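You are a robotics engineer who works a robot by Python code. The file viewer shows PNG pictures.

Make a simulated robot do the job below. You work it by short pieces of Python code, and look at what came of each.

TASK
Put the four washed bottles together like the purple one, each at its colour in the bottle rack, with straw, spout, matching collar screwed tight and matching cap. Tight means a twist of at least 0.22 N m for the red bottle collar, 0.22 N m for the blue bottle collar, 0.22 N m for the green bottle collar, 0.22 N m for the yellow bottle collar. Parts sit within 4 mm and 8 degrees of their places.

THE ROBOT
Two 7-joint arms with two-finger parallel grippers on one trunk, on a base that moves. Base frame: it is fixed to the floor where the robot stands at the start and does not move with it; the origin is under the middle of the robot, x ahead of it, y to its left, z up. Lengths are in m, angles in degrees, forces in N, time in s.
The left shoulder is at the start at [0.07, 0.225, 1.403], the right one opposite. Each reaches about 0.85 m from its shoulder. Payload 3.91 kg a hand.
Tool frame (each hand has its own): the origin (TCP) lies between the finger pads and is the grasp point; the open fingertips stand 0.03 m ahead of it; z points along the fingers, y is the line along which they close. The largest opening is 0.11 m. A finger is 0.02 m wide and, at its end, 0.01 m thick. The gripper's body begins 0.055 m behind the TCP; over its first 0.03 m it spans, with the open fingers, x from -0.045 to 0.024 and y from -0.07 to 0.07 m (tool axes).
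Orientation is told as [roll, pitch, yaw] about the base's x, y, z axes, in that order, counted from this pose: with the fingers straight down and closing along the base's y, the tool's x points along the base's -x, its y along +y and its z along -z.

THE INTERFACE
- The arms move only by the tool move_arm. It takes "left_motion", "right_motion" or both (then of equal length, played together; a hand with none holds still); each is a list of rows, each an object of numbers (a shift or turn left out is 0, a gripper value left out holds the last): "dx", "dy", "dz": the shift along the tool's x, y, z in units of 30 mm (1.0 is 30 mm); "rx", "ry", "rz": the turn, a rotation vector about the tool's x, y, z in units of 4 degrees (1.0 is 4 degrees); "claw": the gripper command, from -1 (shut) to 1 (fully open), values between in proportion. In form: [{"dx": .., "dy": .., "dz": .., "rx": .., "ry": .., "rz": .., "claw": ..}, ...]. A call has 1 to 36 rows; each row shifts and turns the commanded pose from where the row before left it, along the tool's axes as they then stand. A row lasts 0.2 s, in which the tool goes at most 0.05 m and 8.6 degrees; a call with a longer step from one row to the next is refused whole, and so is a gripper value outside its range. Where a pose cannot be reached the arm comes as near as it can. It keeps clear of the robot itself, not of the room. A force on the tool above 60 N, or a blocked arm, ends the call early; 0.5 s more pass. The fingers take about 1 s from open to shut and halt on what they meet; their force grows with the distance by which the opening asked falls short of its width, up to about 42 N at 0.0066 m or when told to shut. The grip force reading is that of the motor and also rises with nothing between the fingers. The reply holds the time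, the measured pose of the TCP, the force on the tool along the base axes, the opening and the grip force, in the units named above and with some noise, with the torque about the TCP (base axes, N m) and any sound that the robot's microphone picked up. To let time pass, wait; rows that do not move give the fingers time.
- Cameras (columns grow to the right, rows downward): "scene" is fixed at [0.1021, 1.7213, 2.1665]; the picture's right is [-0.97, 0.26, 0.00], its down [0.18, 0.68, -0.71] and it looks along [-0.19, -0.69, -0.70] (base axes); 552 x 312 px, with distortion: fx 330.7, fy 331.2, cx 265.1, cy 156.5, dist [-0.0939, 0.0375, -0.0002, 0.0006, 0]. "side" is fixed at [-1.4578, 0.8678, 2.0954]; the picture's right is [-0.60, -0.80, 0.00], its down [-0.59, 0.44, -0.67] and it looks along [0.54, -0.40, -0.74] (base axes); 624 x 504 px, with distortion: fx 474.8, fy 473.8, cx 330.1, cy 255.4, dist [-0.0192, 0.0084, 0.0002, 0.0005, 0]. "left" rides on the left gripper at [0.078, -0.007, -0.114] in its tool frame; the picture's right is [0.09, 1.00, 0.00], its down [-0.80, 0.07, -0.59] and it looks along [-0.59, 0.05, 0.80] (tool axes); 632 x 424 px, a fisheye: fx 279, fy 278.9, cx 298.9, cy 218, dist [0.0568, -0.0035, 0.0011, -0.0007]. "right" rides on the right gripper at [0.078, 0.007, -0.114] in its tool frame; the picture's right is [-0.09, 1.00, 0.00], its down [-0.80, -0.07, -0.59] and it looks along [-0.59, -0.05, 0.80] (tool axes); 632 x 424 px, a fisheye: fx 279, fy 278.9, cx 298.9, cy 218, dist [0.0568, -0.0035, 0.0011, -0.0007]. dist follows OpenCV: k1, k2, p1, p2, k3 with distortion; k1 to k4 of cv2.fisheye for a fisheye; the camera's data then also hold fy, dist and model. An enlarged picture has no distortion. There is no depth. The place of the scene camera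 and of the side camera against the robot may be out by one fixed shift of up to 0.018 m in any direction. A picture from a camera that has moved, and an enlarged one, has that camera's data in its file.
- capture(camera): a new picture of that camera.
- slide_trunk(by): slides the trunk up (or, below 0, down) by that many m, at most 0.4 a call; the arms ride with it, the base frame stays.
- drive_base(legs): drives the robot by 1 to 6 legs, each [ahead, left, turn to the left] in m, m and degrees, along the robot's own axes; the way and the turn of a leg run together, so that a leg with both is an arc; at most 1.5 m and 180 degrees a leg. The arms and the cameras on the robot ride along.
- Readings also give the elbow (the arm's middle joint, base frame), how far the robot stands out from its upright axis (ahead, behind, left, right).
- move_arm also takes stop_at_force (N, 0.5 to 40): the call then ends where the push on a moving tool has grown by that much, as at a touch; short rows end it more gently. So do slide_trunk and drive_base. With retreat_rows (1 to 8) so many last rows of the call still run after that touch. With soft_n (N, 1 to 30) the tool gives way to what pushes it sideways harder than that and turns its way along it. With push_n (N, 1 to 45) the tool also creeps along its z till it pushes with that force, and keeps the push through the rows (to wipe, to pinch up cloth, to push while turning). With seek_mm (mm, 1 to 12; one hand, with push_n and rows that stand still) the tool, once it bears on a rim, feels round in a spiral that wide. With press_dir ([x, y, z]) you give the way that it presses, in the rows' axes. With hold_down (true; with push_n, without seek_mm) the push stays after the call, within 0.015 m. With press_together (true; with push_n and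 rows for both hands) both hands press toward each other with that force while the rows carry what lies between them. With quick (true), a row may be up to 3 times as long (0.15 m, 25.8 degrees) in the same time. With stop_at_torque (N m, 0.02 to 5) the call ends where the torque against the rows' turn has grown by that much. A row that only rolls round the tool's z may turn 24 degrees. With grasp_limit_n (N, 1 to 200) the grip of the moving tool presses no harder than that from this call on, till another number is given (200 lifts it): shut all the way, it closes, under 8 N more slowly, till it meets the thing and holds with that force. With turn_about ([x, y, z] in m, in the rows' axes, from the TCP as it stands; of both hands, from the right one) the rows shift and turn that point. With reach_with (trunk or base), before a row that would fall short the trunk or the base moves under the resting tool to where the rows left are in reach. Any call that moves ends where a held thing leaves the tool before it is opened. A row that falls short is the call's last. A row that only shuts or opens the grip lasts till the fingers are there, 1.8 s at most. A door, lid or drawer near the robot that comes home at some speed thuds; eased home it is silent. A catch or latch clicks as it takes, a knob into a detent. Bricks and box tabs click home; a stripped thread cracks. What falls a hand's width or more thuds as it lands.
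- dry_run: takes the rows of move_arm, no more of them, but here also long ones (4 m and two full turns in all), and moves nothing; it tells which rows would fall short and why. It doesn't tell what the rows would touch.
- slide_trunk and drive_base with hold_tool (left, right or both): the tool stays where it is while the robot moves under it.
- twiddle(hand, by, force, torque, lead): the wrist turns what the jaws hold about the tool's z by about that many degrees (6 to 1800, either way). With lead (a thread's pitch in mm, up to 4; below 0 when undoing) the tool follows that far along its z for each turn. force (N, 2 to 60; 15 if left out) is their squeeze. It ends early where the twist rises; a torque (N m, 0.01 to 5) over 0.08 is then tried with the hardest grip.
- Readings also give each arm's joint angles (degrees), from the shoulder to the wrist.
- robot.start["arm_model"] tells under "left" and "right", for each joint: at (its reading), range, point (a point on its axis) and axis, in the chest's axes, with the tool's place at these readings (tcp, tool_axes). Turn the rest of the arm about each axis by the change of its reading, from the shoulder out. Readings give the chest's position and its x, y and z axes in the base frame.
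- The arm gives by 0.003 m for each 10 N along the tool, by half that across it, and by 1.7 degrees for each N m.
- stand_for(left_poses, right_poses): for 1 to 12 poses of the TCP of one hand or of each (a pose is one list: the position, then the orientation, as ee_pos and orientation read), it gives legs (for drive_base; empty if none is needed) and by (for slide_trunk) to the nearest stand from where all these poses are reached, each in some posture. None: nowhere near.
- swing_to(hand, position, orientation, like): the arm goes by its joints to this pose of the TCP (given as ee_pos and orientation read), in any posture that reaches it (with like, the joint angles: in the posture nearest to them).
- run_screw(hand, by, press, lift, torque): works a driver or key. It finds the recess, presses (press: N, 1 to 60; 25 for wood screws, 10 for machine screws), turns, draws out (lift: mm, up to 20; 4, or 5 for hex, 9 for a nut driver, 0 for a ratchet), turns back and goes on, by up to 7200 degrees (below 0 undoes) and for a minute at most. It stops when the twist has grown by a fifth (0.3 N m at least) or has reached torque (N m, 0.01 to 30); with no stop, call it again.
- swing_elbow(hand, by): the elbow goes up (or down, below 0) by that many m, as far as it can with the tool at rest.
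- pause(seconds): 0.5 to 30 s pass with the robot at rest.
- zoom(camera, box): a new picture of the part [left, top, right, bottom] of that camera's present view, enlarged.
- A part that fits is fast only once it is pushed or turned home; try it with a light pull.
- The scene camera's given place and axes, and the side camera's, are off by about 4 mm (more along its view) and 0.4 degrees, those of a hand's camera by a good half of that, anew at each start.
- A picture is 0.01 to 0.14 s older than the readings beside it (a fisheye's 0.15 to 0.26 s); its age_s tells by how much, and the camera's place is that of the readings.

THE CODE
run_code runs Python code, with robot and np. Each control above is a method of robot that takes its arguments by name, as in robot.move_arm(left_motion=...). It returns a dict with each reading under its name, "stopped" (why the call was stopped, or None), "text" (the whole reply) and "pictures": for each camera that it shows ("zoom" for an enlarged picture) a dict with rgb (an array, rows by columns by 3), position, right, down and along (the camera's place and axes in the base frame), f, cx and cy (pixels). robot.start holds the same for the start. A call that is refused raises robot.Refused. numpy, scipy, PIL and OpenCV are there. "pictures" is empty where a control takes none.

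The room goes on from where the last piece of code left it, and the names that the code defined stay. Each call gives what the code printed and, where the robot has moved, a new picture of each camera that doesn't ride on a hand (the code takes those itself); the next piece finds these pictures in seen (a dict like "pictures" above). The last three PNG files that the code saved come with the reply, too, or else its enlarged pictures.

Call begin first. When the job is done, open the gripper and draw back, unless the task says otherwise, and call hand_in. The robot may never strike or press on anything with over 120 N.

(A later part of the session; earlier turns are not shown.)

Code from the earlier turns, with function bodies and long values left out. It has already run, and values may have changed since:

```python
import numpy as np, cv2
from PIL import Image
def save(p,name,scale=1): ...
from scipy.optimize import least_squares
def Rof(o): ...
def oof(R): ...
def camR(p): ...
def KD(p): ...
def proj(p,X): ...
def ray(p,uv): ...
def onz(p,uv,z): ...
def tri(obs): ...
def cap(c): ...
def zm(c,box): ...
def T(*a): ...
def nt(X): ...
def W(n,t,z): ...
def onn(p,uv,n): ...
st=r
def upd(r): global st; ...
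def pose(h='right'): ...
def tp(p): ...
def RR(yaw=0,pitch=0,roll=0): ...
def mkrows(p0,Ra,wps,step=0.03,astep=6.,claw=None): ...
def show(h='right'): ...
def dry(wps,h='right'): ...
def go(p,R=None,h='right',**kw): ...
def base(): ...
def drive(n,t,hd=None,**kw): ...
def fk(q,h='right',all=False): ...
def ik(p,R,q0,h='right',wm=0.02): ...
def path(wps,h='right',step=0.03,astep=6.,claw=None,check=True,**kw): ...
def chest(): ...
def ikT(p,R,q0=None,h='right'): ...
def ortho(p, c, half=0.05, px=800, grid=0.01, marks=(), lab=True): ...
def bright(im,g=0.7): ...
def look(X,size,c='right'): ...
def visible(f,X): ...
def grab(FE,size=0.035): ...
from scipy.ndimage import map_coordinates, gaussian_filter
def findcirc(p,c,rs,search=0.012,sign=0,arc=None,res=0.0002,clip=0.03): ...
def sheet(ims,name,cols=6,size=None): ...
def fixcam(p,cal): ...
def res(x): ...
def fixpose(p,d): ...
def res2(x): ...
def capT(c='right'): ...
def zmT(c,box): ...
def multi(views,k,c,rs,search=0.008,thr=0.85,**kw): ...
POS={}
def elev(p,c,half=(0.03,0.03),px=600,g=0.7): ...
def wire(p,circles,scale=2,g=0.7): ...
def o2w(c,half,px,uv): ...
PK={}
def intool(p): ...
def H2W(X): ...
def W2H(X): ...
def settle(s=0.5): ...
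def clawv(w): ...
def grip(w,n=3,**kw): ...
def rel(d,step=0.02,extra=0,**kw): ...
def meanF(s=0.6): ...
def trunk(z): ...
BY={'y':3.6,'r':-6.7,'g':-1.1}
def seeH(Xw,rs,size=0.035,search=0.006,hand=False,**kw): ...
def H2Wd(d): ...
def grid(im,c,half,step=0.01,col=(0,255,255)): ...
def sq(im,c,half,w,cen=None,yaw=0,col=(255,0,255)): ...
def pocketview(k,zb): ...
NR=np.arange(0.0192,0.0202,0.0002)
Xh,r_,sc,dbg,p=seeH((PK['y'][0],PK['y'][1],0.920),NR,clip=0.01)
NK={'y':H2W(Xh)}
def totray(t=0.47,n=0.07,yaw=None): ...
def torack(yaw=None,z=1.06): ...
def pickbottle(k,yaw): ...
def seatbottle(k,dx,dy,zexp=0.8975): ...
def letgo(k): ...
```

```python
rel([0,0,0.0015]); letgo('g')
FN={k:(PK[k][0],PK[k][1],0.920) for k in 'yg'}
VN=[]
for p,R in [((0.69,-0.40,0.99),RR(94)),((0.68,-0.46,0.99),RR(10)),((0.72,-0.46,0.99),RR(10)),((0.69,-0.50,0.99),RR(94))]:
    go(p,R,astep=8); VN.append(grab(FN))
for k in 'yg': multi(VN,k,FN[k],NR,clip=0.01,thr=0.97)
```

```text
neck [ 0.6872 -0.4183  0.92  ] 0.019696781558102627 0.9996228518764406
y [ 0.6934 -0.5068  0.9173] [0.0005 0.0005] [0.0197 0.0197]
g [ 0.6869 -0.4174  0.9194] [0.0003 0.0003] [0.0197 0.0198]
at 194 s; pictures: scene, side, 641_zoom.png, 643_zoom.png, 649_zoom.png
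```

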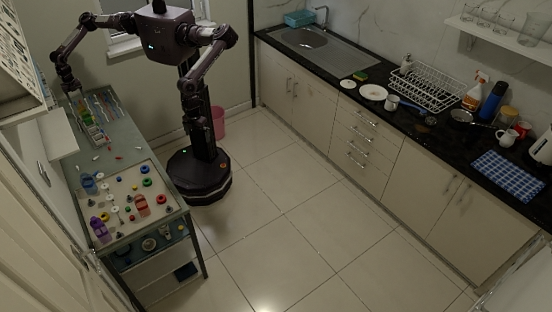

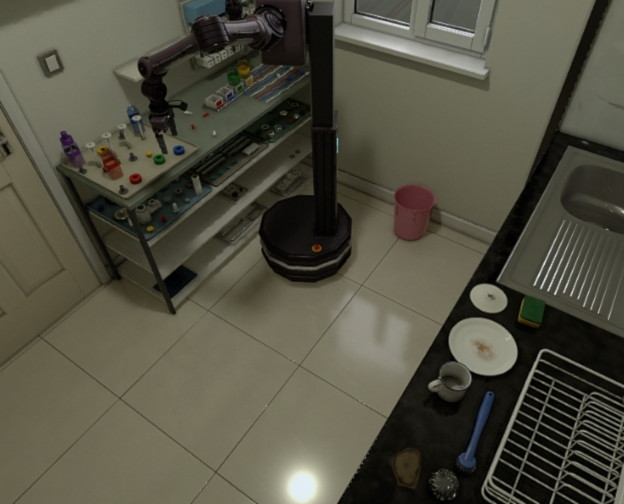

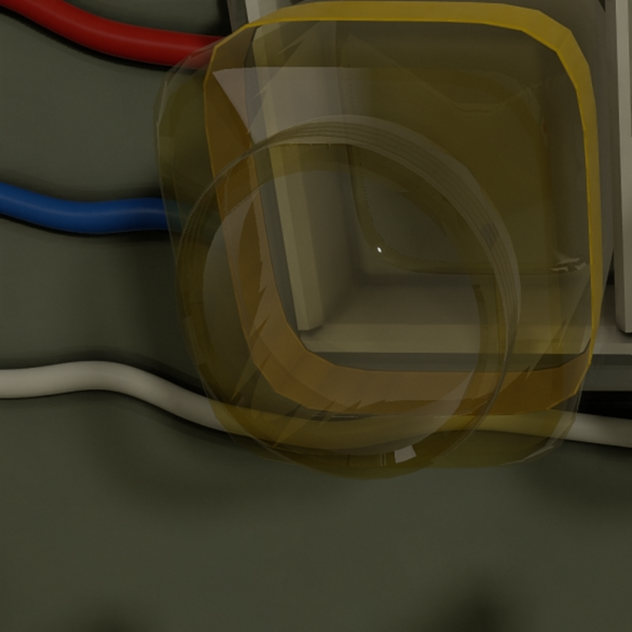

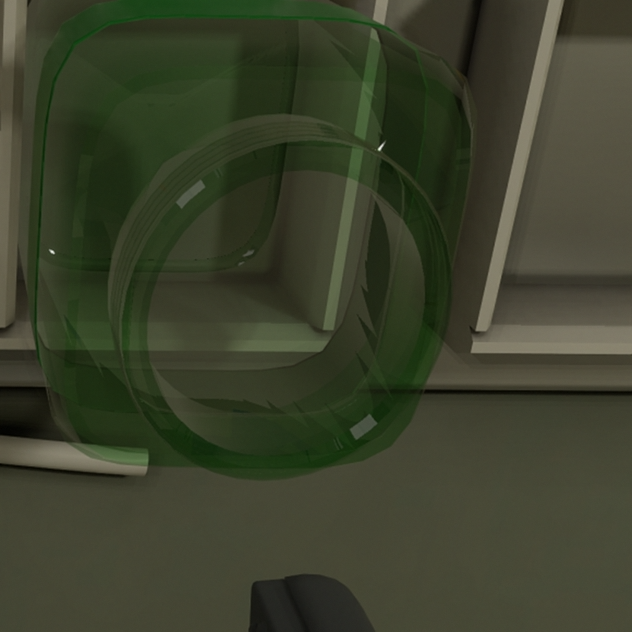

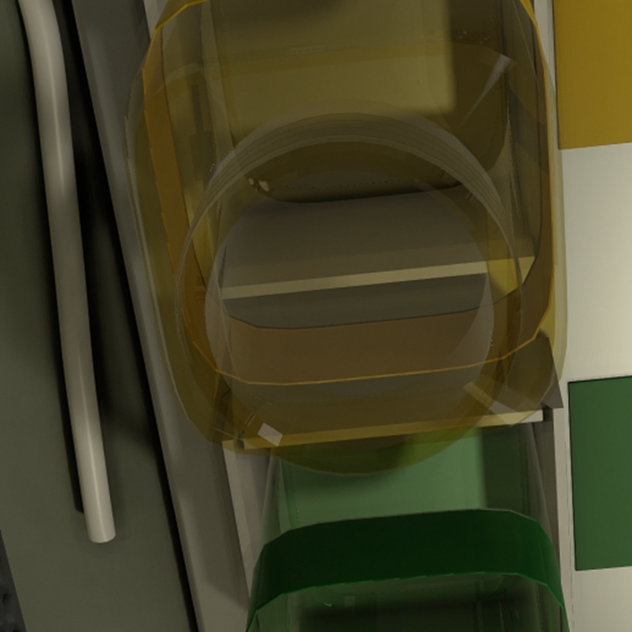

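```python
totray(0.55)
pickbottle('r',90+BY['r'])
save(capT(),'c.png',1.5)
torack(94.3)
path([((PK['r'][0]-0.002,PK['r'][1],1.02),RR(94.3)),((PK['r'][0]-0.002,PK['r'][1],0.945),RR(94.3))]); settle(); show()
p=pocketview('r',-0.1105)
```

```text
base [ 0.0726  0.5515 29.2   ]
[-0.001  -0.0002 -0.0558] 0.019782149625039887 0.9959477884070725 [0.6284 0.4427 0.9145]
right p [0.629  0.4426 0.8915] rpy [ 0.2  0.2 83.2] F [-0.504  0.077  2.   ] w 0.0541 gf 12.7 q [57.4, 60.4, -90.1, 84.1, -59.7, -12.4, 56.5]
[-0.4503 -0.0383  2.03  ]
[ 0.335   0.3357 -0.8   ]
base [ 0.0928 -0.2066 29.    ]
right p [ 0.6745 -0.2385  0.9443] rpy [ 0.   0.  94.5] F [-0.077 -0.504 -0.8  ] w 0.0541 gf 12.3 q [69.3, 51.0, -94.6, 81.6, -67.3, -9.8, 53.8]
pocket in hand [ 0.0009 -0.0015 -0.1222]
at 221 s; pictures: scene, side, c.png, a.png
```

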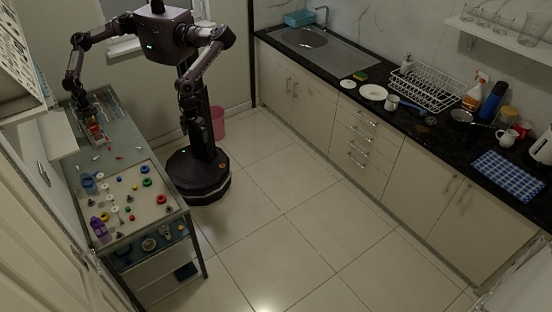

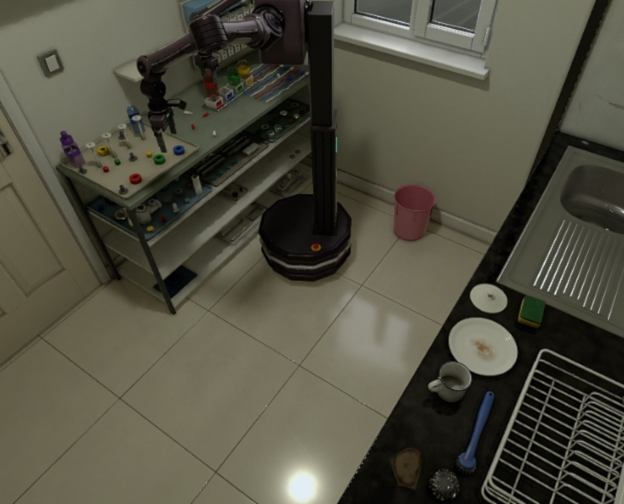

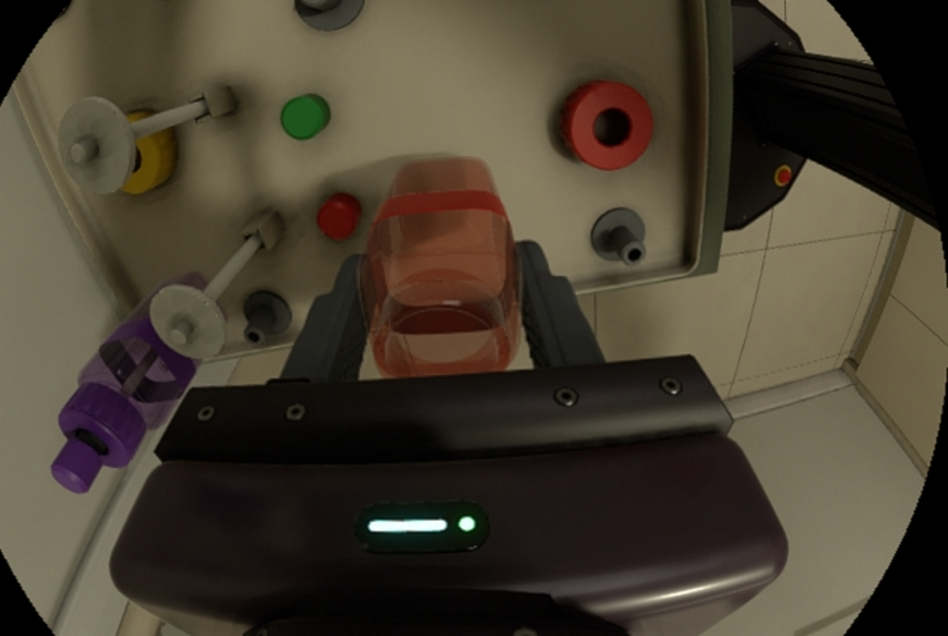

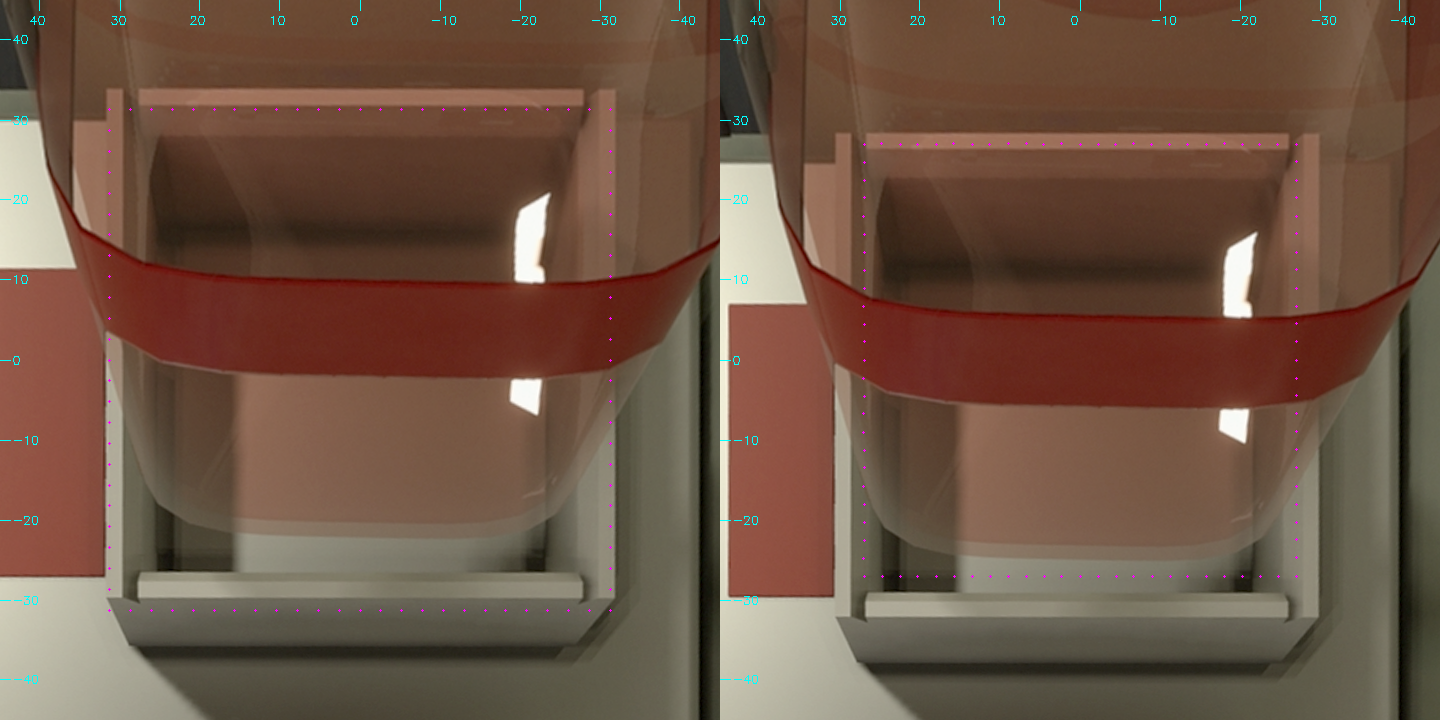

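```python
def seatbottle(k,dx,dy,zexp=0.8995):
    z0=pose()[0][2]
    rel(H2Wd([dx,dy,0])+[0,0,-0.004]); settle()
    r=rel([0,0,zexp+0.006-z0+0.004],step=0.005,stop_at_force=5); show(); print(meanF()); assert not r['stopped']
    r=rel([0,0,-0.014],step=0.001,stop_at_force=3); show(); print(meanF()); assert r['stopped'] and abs(pose()[0][2]-zexp)<0.005
seatbottle('r',0.0,-0.0005); letgo('r')
totray(0.42,0.11,yaw=20)
X=POS['st1']
path([((X[0]-0.03,X[1]+0.02,1.0),RR(20)),((X[0],X[1],0.965),RR(20))],claw=clawv(0.03)); settle(); show()
SR=np.arange(0.0192,0.0200,0.0002)
Xh,r_,sc,dbg,p=seeH((X[0],X[1],0.8997),SR); print(Xh,r_,sc,H2W(Xh))
save(capT(),'a.png',1.5); sheet([dbg],'b.png')
z=look(H2W((0,0,-0.03)),0.035); Image.fromarray(bright(z['rgb'],0.5)).save('c.png')
```

```text
right p [ 0.6745 -0.2384  0.9044] rpy [ 0.1  0.1 94.5] F [-1.3415 -0.4695 -0.4   ] w 0.0541 gf 12.6 q [67.9, 47.5, -98.8, 76.0, -62.0, -8.4, 52.2]
[-0.8648 -0.7388 -0.88  ]
STOPPED: stopped in row 9 (right hand): the force on the tool changed by as much as was asked; the commanded pose now lies on the row's line, as far along as the tool got
right p [ 0.6745 -0.2376  0.897 ] rpy [ 0.1  0.1 94.5] F [-1.2644  0.0345 -1.    ] w 0.0541 gf 11.9 q [67.1, 47.1, -98.8, 75.2, -61.1, -8.6, 51.8]
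[-0.605  -0.2587 -0.86  ]
neck [ 0.6738 -0.2372  0.92  ] 0.019792209850344335 0.9998147713385912
base [ 0.1124  0.4136 29.2   ]
right p [0.7501 0.1783 0.9654] rpy [ 0.  -0.2 20.1] F [-0.4443 -0.0511  0.1   ] w 0.0391 gf 0.1 q [67.9, 71.4, -92.6, 72.9, -65.0, 0.2, 100.8]
[-0.001   0.0026 -0.0657] 0.019762875424945304 0.9689212062456458 [0.7485 0.1805 0.8997]
at 241 s; pictures: scene, side, a.png, b.png, c.png
```

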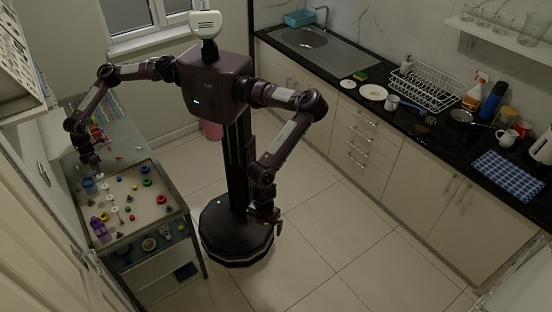

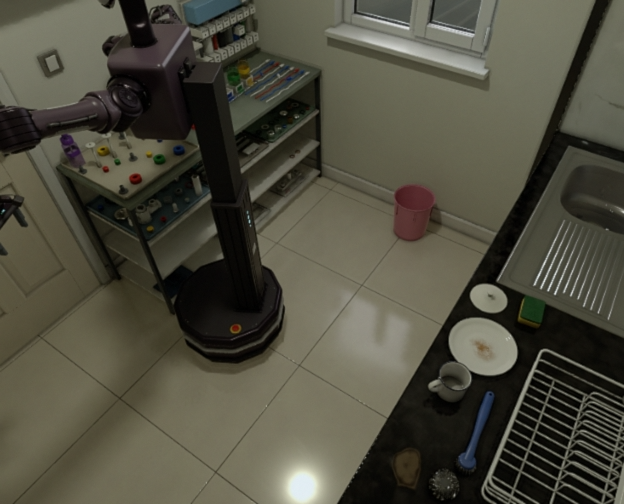

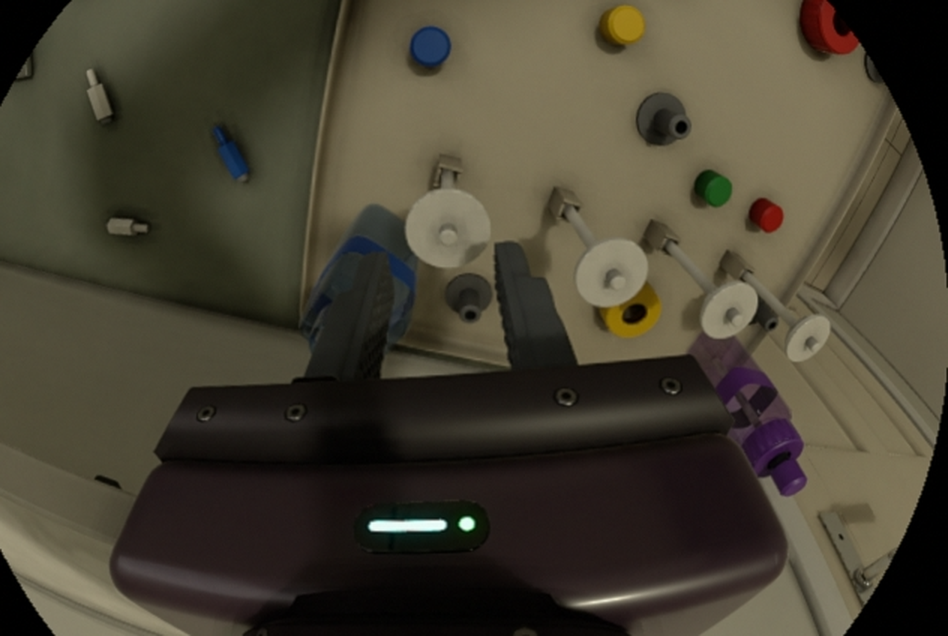

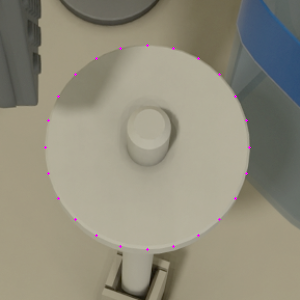

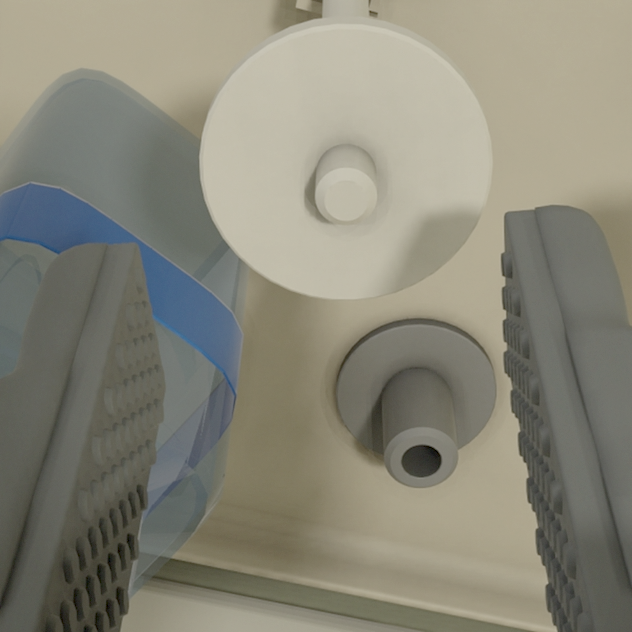

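```python
settle(1.0); show()
grip(0.02,5); show()
rel(H2Wd([Xh[0],Xh[1]-0.0004,0])+[0,0,-0.025]); settle(); show()
Xh,r_,sc,dbg,p=seeH((X[0],X[1],0.8997),SR,arc=(100,260)); print(Xh,r_,sc,H2W(Xh))
sheet([dbg],'b.png')
z=look(H2W((0,0,-0.03)),0.035); Image.fromarray(bright(z['rgb'],0.5)).save('c.png')
```

```text
right p [0.7499 0.1786 0.9657] rpy [ 0.1  0.1 20.3] F [-0.2563 -0.1195 -0.1   ] w 0.0298 gf 0.1 q [68.0, 71.2, -92.5, 72.7, -65.3, 0.2, 100.7]
right p [0.749  0.1791 0.9643] rpy [ 0.2  0.2 20.3] F [-0.0342 -0.094   0.2   ] w 0.0199 gf 0.0 q [68.1, 71.1, -92.5, 72.4, -65.6, 0.4, 100.6]
right p [0.7468 0.1813 0.9394] rpy [ 0.1  0.2 20.3] F [ 0.2477 -0.1966 -0.6   ] w 0.0199 gf 0.0 q [65.1, 68.9, -93.0, 69.9, -62.2, 0.7, 100.4]
[ 0.0003  0.0001 -0.0397] 0.019670800108314915 0.919333576380603 [0.7468 0.1816 0.8997]
at 245 s; pictures: scene, side, b.png, c.png
```

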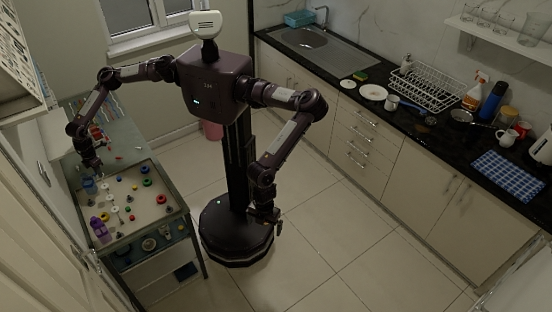

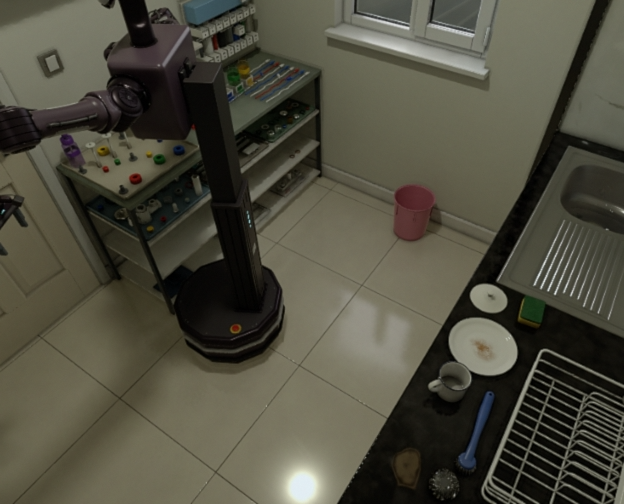

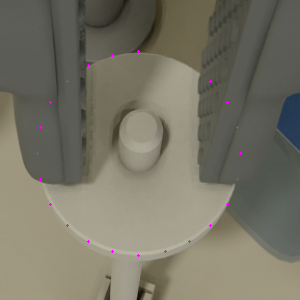

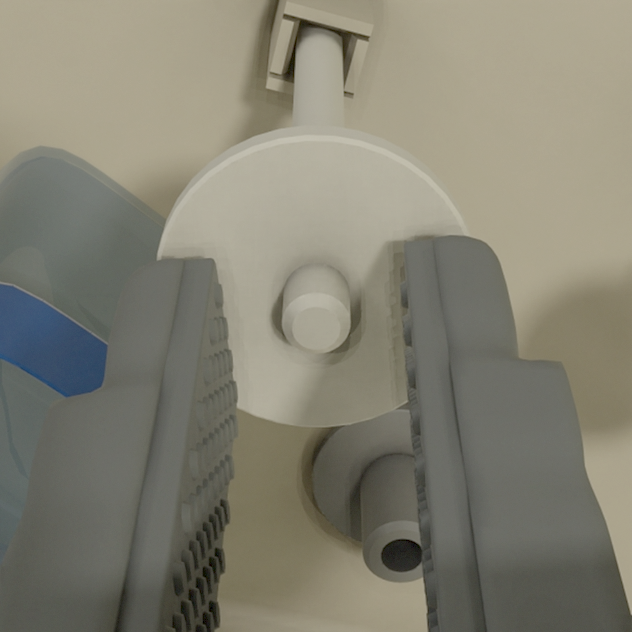

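```python
r=rel([0,0,-0.014],step=0.001,stop_at_force=2.5); show(); print(meanF()); show()
def arcs(*ab):
    return ab
_fc=findcirc
def findcirc2(p,c,r0,arcl,search=0.003,fixr=False,res=0.0001,clip=0.02,sign=0):
    """refined fit on a list of arcs; returns centre, r, debug"""
    X,r_,sc,dbg=_fc(p,c,[r0],search,sign=sign,arc=arcl[0],res=0.0002,clip=clip)
    half=r0+0.005; px=int(2*half/res); s=2*half/px
    im=ortho(p,X,half,px); g=gaussian_filter(np.log(im.astype(float)+8),(1.2,1.2,0)); gy,gx=np.gradient(g,axis=(0,1))
    an=np.radians(np.concatenate([np.arange(a,b,2.) for a,b in arcl])); ca,sa=np.cos(an),np.sin(an)
    v=u=px/2-.5; r=r0/s
    for wd in (8,4,3):
        dr=np.arange(-wd,wd+.01,0.25); rr=r+dr[None,:]; V=v-ca[:,None]*rr; U=u-sa[:,None]*rr
        G=np.stack([-ca[:,None]*map_coordinates(gy[...,k],[V,U],order=1)-sa[:,None]*map_coordinates(gx[...,k],[V,U],order=1) for k in range(3)],-1)
        G=sign*G.mean(-1) if sign else np.sqrt((G**2).mean(-1))
        j=G.argmax(1); w=np.tanh(np.maximum(G.max(1),0)/0.005); ii=np.arange(len(an)); Ve,Ue=V[ii,j],U[ii,j]
        so=least_squares(lambda x:np.r_[w*(np.hypot(Ve-x[0],Ue-x[1])-x[2]),(x[2]-r0/s)*(100 if fixr else 0.01)],[v,u,r],loss='cauchy',f_scale=0.7); v,u,r=so.x
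    Xo=np.array([X[0]+half-(v+.5)*s,X[1]+half-(u+.5)*s,c[2]])
    dbg=bright(im,0.6)
    for a,b in zip(ca[::3],sa[::3]): cv2.circle(dbg,(int(round(u-r*b)),int(round(v-r*a))),1,(255,0,255),-1)
    return Xo,r*s,dbg
p=intool(look(H2W((0,0,-0.03)),0.03))
Xh,r_,dbg=findcirc2(p,(0,0,-0.03),0.0197,[(125,235),(-25,25)]); print(Xh,r_)
sheet([dbg,bright(p['rgb'],0.5)],'b.png')
```

```text
STOPPED: stopped in row 9 (right hand): the force on the tool changed by as much as was asked; the commanded pose now lies on the row's line, as far along as the tool got
right p [0.7479 0.1806 0.9314] rpy [ 0.1  0.2 20.3] F [-0.1109  0.5725  0.1   ] w 0.0199 gf 0.1 q [64.2, 68.2, -93.1, 68.9, -61.2, 0.8, 100.3]
[0.1948 0.1845 0.31  ]
right p [0.7478 0.1805 0.9315] rpy [ 0.1  0.2 20.3] F [ 0.7946  0.1365 -0.7   ] w 0.0199 gf 0.1 q [64.2, 68.2, -93.1, 68.9, -61.2, 0.8, 100.2]
[-0.0003 -0.0012 -0.03  ] 0.019216904503775938
at 248 s; pictures: scene, side, b.png
```

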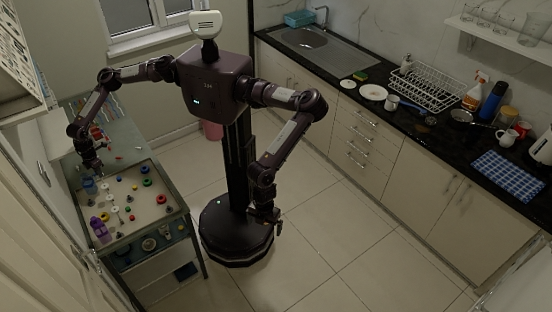

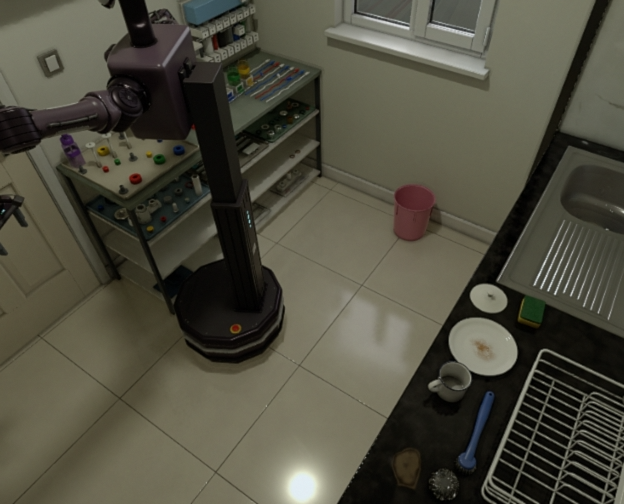

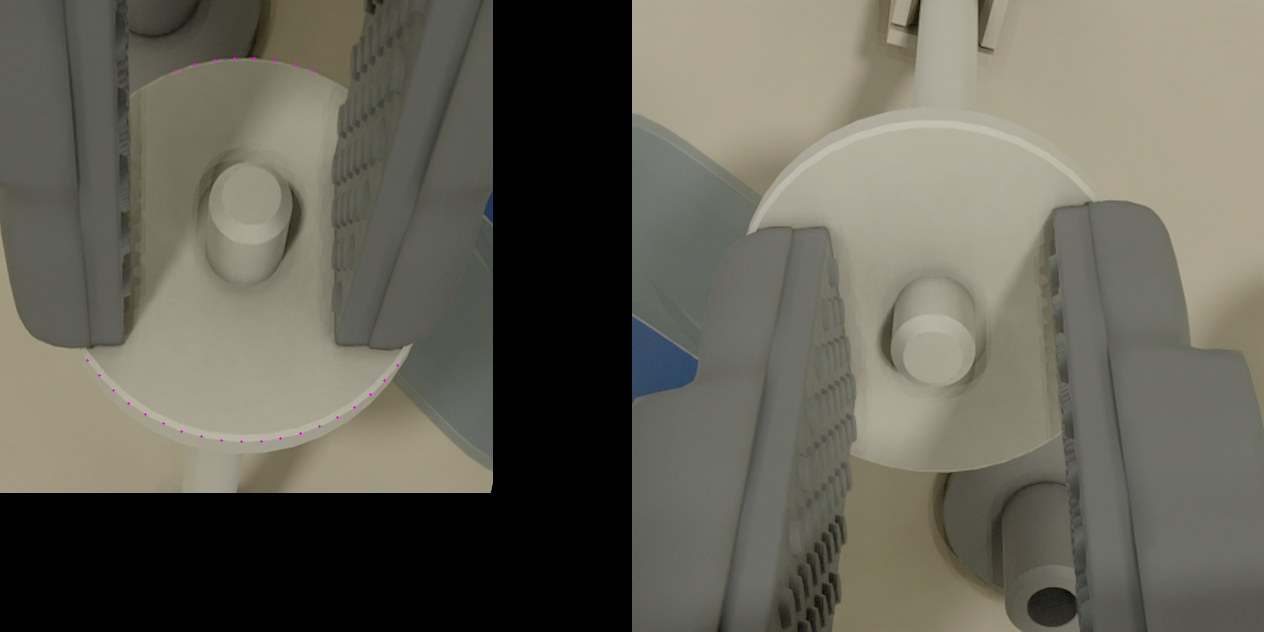

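```python
YM=0.0005
rel(H2Wd([0,-0.0017,0])+[0,0,0.0005]); settle()
grip(0,4,grasp_limit_n=12); show(); print(meanF())
r=rel([0,0,0.045],step=0.005,stop_at_force=6); show(); print(meanF())
p=intool(look(H2W((0,0,-0.06)),0.05))
Xh,r_,dbg=findcirc2(p,(0,0,-0.032),0.0195,[(125,235)],fixr=True); print(Xh,r_)
sheet([dbg,bright(p['rgb'],0.5)],'b.png')
```

```text
right p [0.748  0.1809 0.9321] rpy [ 0.1  0.  20.3] F [-0.0086 -0.3161  0.2   ] w 0.0064 gf 32.5 q [64.1, 68.4, -92.9, 69.2, -61.1, 0.6, 100.2]
[ 0.2528 -0.3581 -0.02  ]
right p [0.7467 0.1814 0.9764] rpy [ 0.1  0.  20.3] F [-0.1195  0.2563  0.3   ] w 0.0064 gf 32.8 q [68.0, 72.5, -90.2, 74.8, -67.4, -0.8, 101.1]
[ 0.1554 -0.2162 -0.03  ]
[-0.0004 -0.0004 -0.032 ] 0.0195000023998581
at 255 s; pictures: scene, side, b.png
```

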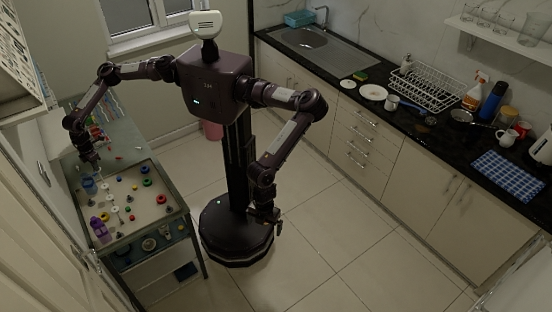

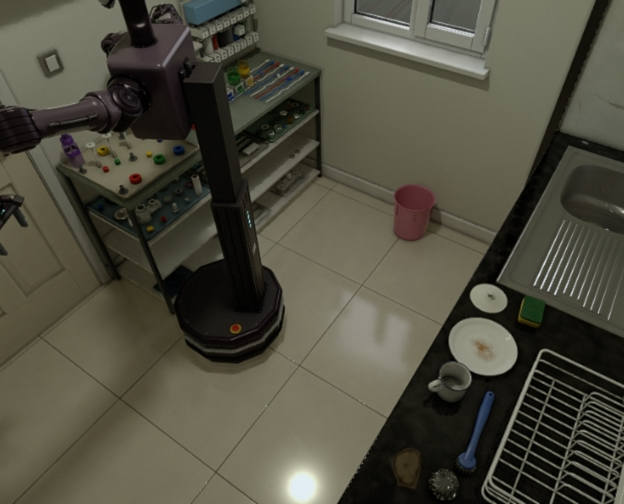

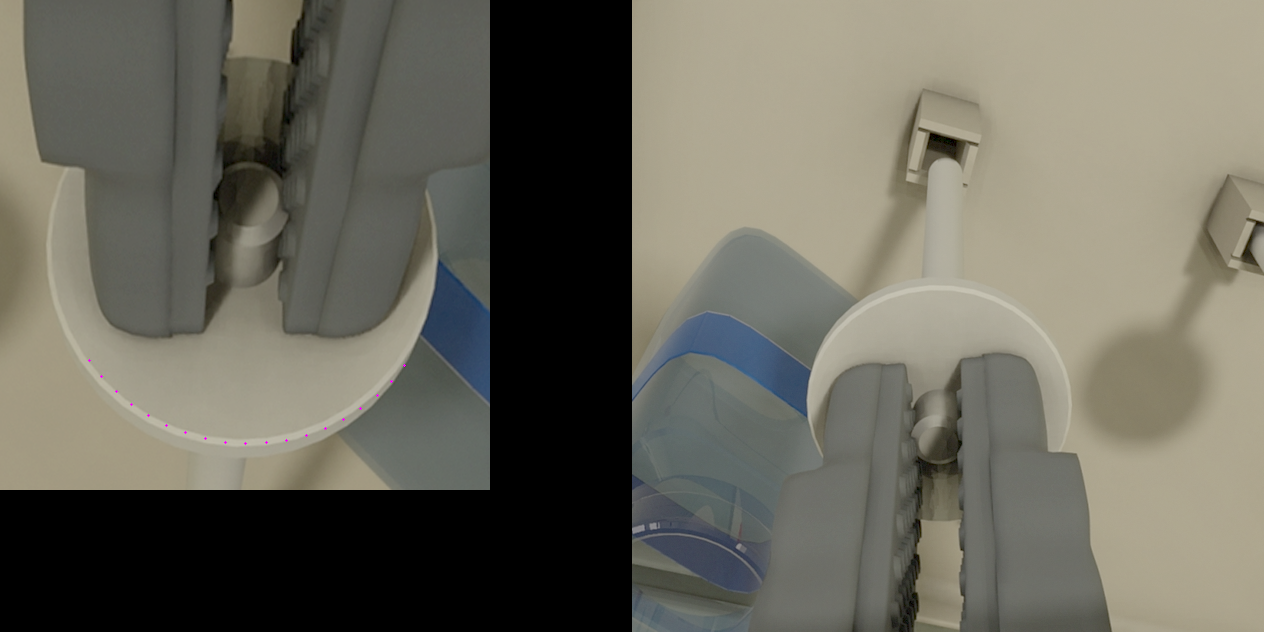

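```python
go((0.68,0.19,1.01),RR(20))
torack(20,z=1.09)
NK['y']=np.array([0.694,-0.5067,0.9195]);NK['g']=np.array([0.687,-0.4178,0.9195]);NK['r']=np.array([0.6738,-0.2372,0.9195])
X=NK['y']
go((X[0],X[1],1.085),RR(20)); settle(); show()
p=intool(look(H2W((0,0,-0.12)),0.06))
Xh,r_,sc,dbg=findcirc(p,W2H(X),NR,0.006,clip=0.01); print(Xh,r_,sc)
c=(0,0,-0.1465)
sheet([dbg,grid(bright(ortho(p,c,0.03,600)),c,0.03,0.005),bright(p['rgb'],0.6)],'b.png')
```

```text
base [ 0.0883 -0.1969 29.2   ]
right p [ 0.6923 -0.5071  1.0851] rpy [-0.1  0.  20.3] F [-1.2302  0.1285 -0.5   ] w 0.0064 gf 32.1 q [71.2, 90.5, -80.0, 85.8, -81.0, 0.7, 94.9]
[ 0.0016  0.0005 -0.1656] 0.019747198409689953 0.9391389824124641
at 264 s; pictures: scene, side, b.png
```

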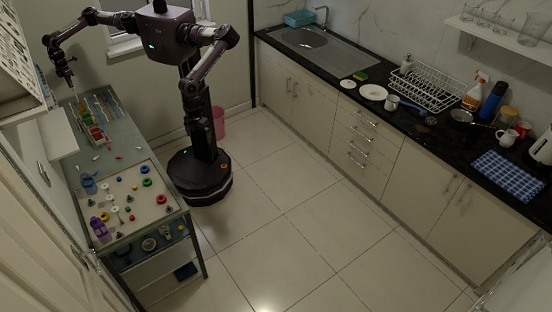

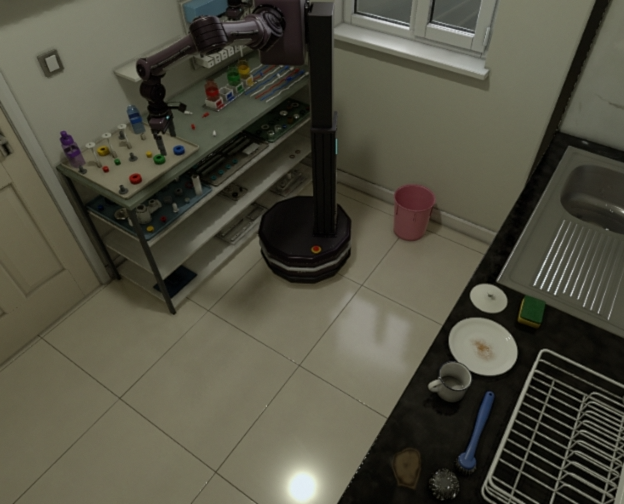

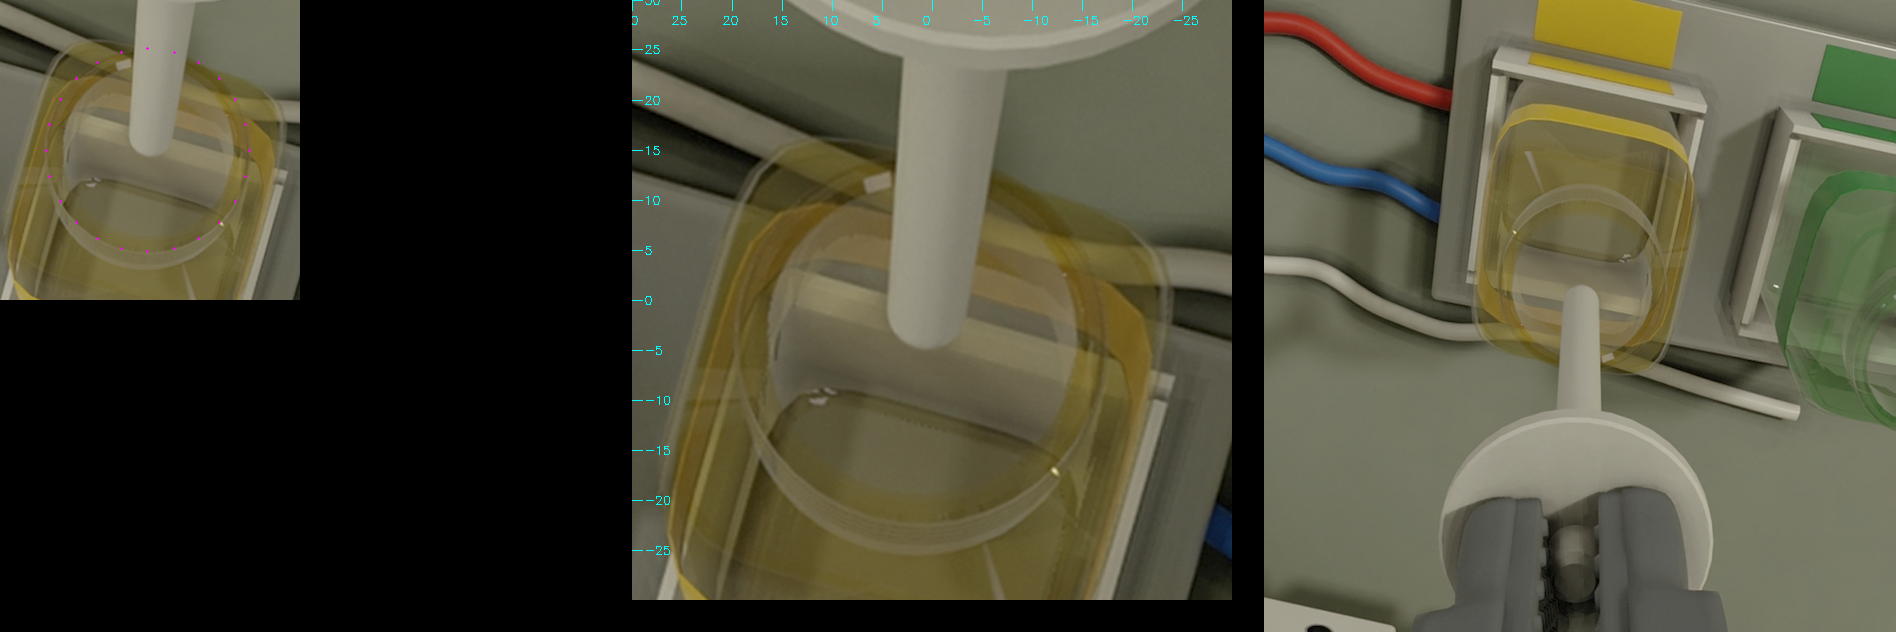

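```python
HS=np.array([-0.0004,-0.0004])
r=rel(H2Wd([Xh[0]-HS[0],Xh[1]-HS[1],0])+[0,0,-0.015]); r=rel([0,0,-0.08],step=0.005,stop_at_force=3); settle(); show()
def align(Xw,r0,arcl,size=0.04,fixr=True,search=0.004,**kw):
    Xh=W2H(Xw); p=intool(look(H2W(Xh),size))
    X,r_,dbg=findcirc2(p,Xh,r0,arcl,search,fixr=fixr,**kw); return X,r_,dbg,p
Xh,r_,dbg,p=align(X,0.01975,[(75,285)],fixr=False,clip=0.01); print(Xh,r_,H2W(Xh))
Xd,rd,dbg2=findcirc2(intool(look(H2W((0,0,-0.032)),0.03)),(0,0,-0.032),0.0195,[(85,275)]); print(Xd,rd)
sheet([dbg,dbg2],'b.png')
```

```text
right p [ 0.6946 -0.5057  0.9917] rpy [-0.1  0.  20.3] F [ 0.7176 -0.3676  0.2   ] w 0.0064 gf 32.4 q [62.3, 85.0, -86.0, 80.1, -66.1, 1.5, 94.8]
[-0.0037  0.     -0.0722] 0.01974128554970411 [ 0.6912 -0.507   0.9195]
[-0.0022  0.0005 -0.032 ] 0.01914400944461309
at 269 s; pictures: scene, side, b.png
```

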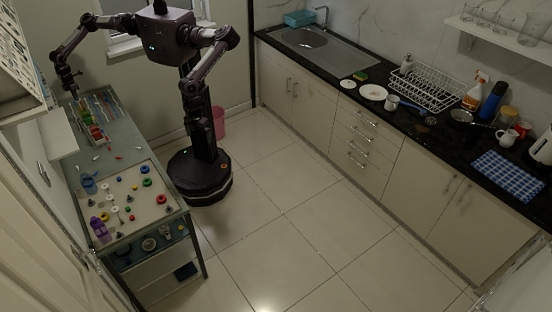

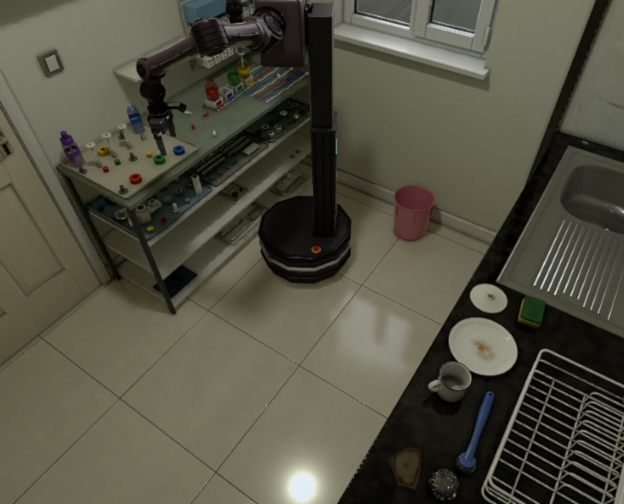

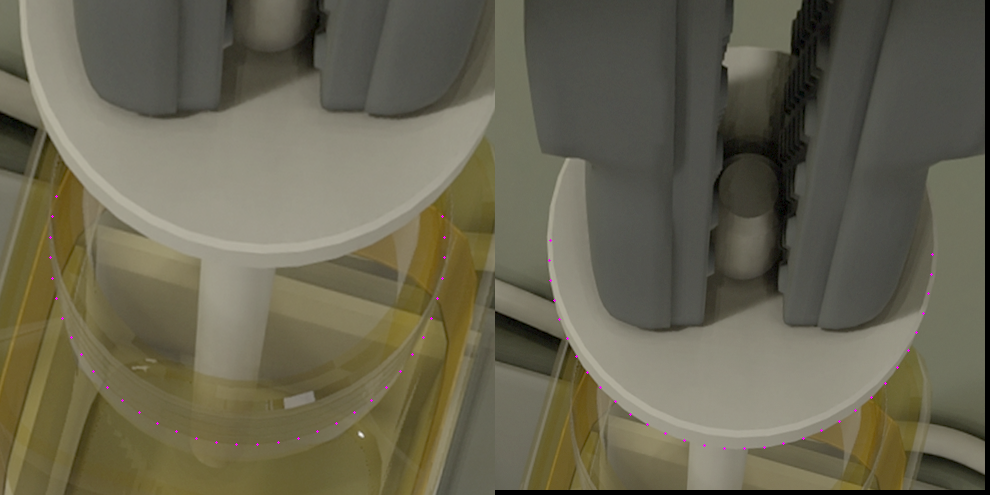

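```python
r=rel([0,0,-0.022],step=0.005,stop_at_force=3); settle(); show()
r=rel([0,0,-0.02],step=0.001,stop_at_force=2.5); show(); print(meanF())
p=intool(look(H2W((0,0,-0.04)),0.035)); sheet([bright(p['rgb'],0.6)],'b.png')
```

```text
right p [ 0.6951 -0.5054  0.9689] rpy [-0.1 -0.1 20.2] F [ 0.0598 -0.1282  0.1   ] w 0.0064 gf 32.0 q [60.0, 83.1, -87.0, 77.8, -62.8, 2.0, 94.6]
STOPPED: stopped in row 15 (right hand): the force on the tool changed by as much as was asked; the commanded pose now lies on the row's line, as far along as the tool got
right p [ 0.6953 -0.5056  0.9555] rpy [-0.1 -0.1 20.2] F [ 0.4356 -0.265  -1.1   ] w 0.0064 gf 32.3 q [58.6, 82.0, -87.4, 76.6, -61.0, 2.2, 94.6]
[ 0.0794 -0.3375 -0.05  ]
at 275 s; pictures: scene, side, b.png
```

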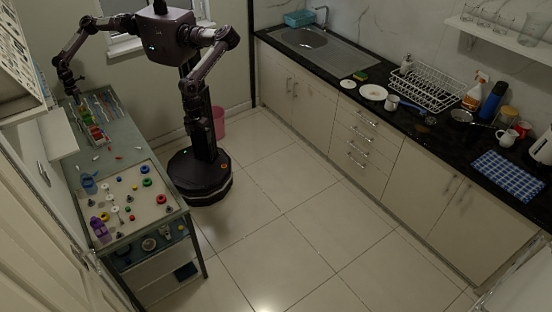

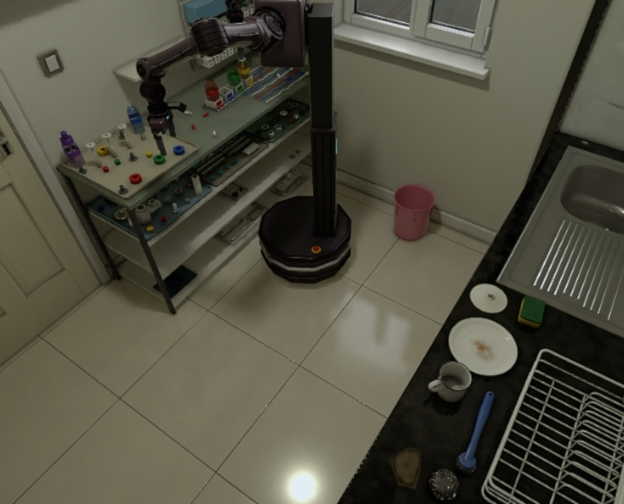

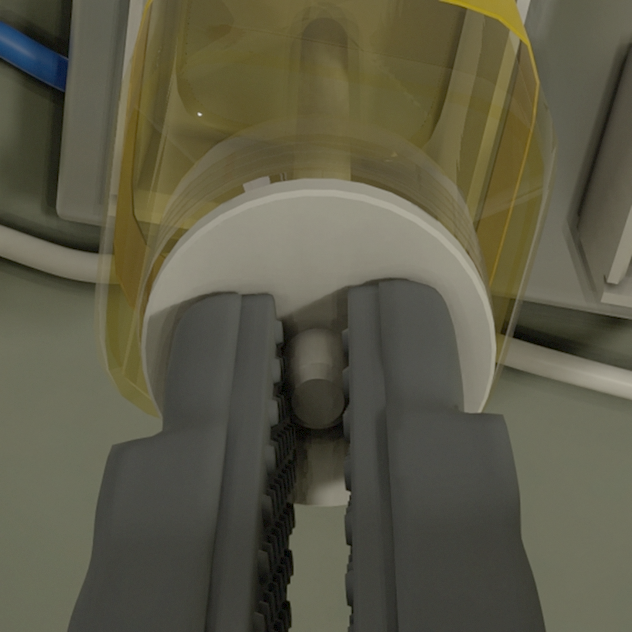

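```python
grip(0.025,4); rel([0,0,0.04]); settle()
Xh,r_,sc,dbg,p=seeH((X[0],X[1],0.923),SR); print('disc',H2W(Xh),r_,sc); DISC={'y':H2W(Xh)}
go((0.60,-0.47,0.99),RR(0,-35)); settle()
z=look((X[0],X[1],0.915),0.035); e=elev(z,(DISC['y'][0],DISC['y'][1],0.915),(0.035,0.035))
sheet([dbg,e],'a.png')
totray(0.42,0.11,yaw=0)
VBL=[]
for p,R in [((0.73,0.20,1.0),RR(-10,-15)),((0.76,0.22,1.0),RR(-10,-5))]:
    go(p,R); settle(); VBL.append(look((0.816,0.146,0.86),0.085))
ims=[]
for v in VBL:
    Xn,r_,sc,dbg=findcirc(v,(0.816,0.146,0.9145),NR,0.008,clip=0.01); print(Xn,r_,sc); ims.append(dbg)
    c=(0.816,0.146,0.783); ims.append(grid(bright(ortho(v,c,0.05,600)),c,0.05))
sheet(ims,'b.png',4); save(capT(),'c.png',1.5)
```

```text
disc [ 0.6935 -0.5054  0.923 ] 0.019885836169829137 0.9878976239898682
base [ 0.104   0.4302 29.5   ]
[0.8097 0.1389 0.9145] 0.019238243839724594 0.8241628213262019
[0.8192 0.1464 0.9145] 0.01909663023098822 0.832701351503481
at 291 s; pictures: scene, side, a.png, c.png
```

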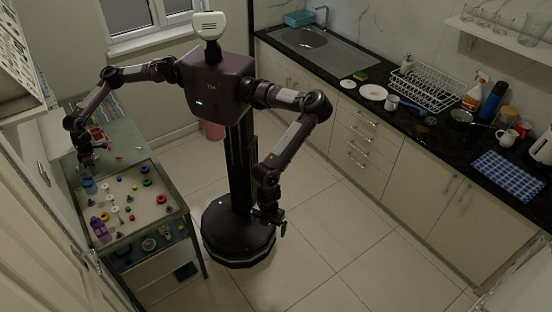

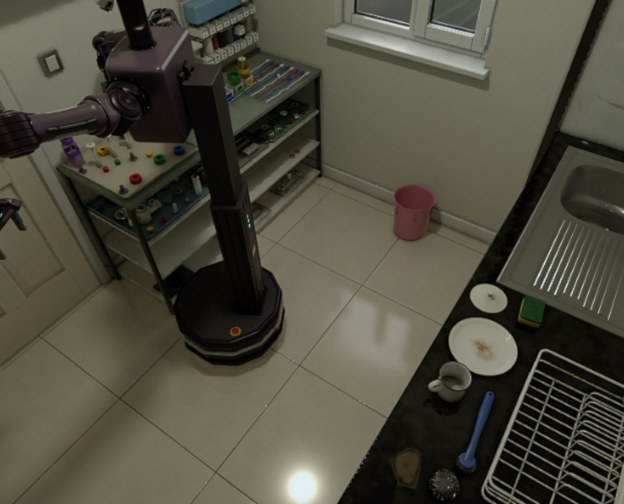

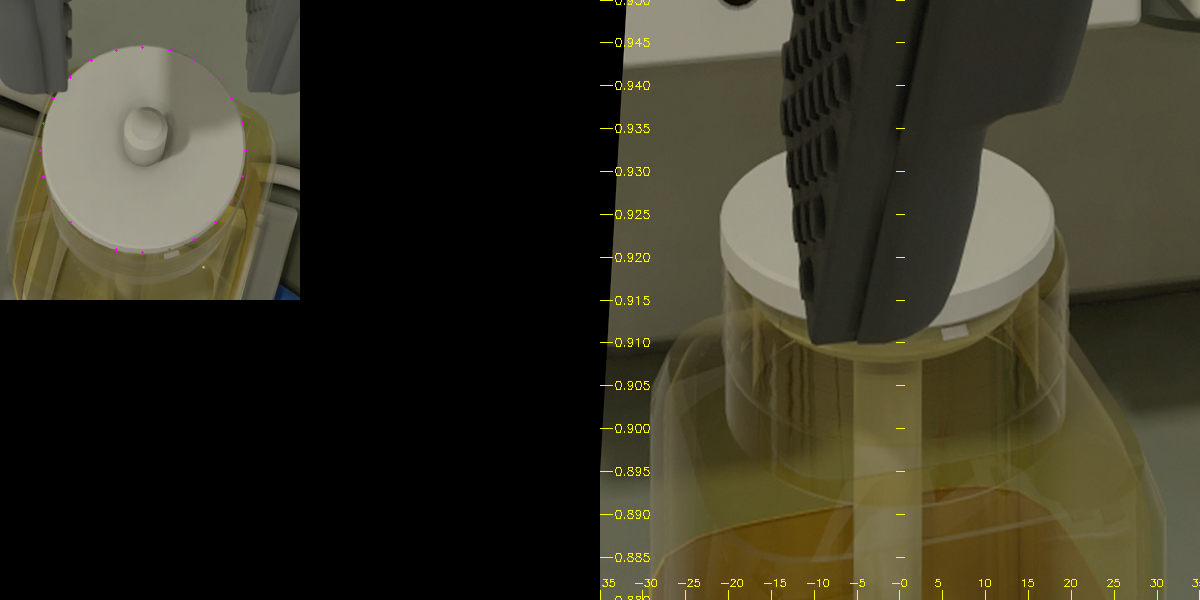

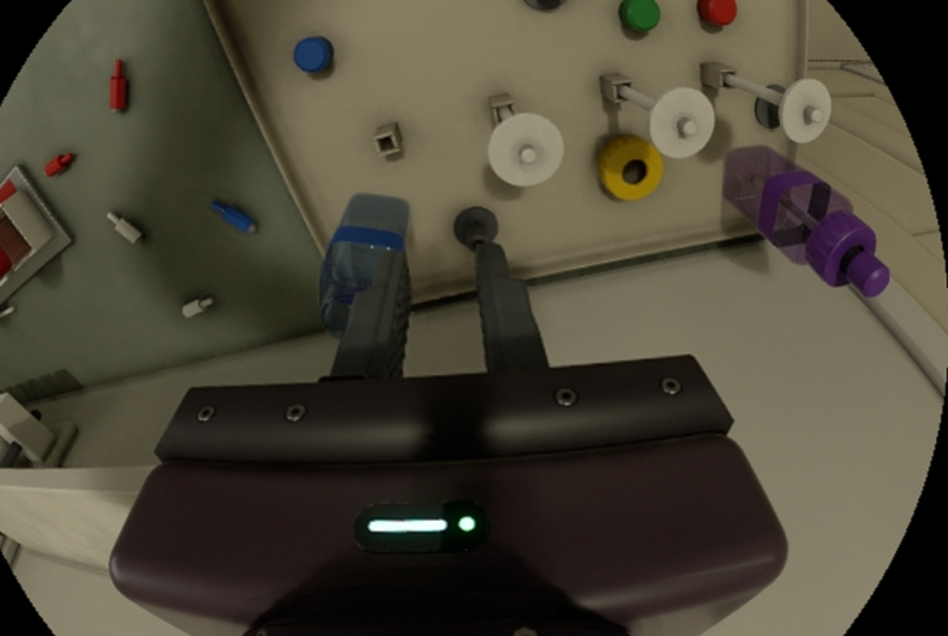

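```python
grip(0.11,4)
VBL=[]
for p,R in [((0.76,0.20,1.0),RR(-14,-10)),((0.72,0.17,0.98),RR(-14,-20))]:
    go(p,R); settle(); VBL.append(look((0.816,0.146,0.86),0.075)); show()
ims=[]
for v in VBL:
    Xn,r_,sc,dbg=findcirc(v,(0.816,0.146,0.9145),NR,0.008,clip=0.01); print(Xn,r_,sc); ims.append(dbg)
    c=(0.816,0.146,0.783); ims.append(grid(bright(ortho(v,c,0.05,600)),c,0.05))
sheet(ims,'b.png',4); save(capT(),'c.png',1.5)
```

```text
right p [0.7602 0.2009 1.0006] rpy [  0.3  -9.9 -13.9] F [ 0.0342  0.094  -0.1   ] w 0.1099 gf 0.1 q [59.6, 76.0, -76.7, 82.2, -65.7, -11.9, 136.8]
right p [0.7174 0.1694 0.9784] rpy [ -0.2 -20.1 -13.9] F [-0.5897 -0.7431 -0.3   ] w 0.1099 gf 0.1 q [50.9, 87.6, -80.7, 98.6, -47.7, -21.6, 139.5]
[0.8199 0.1451 0.9145] 0.019210837507289916 0.9991870068246519
[0.8192 0.1429 0.9145] 0.020178660208991922 0.9738810870862535
at 296 s; pictures: scene, side, c.png
```

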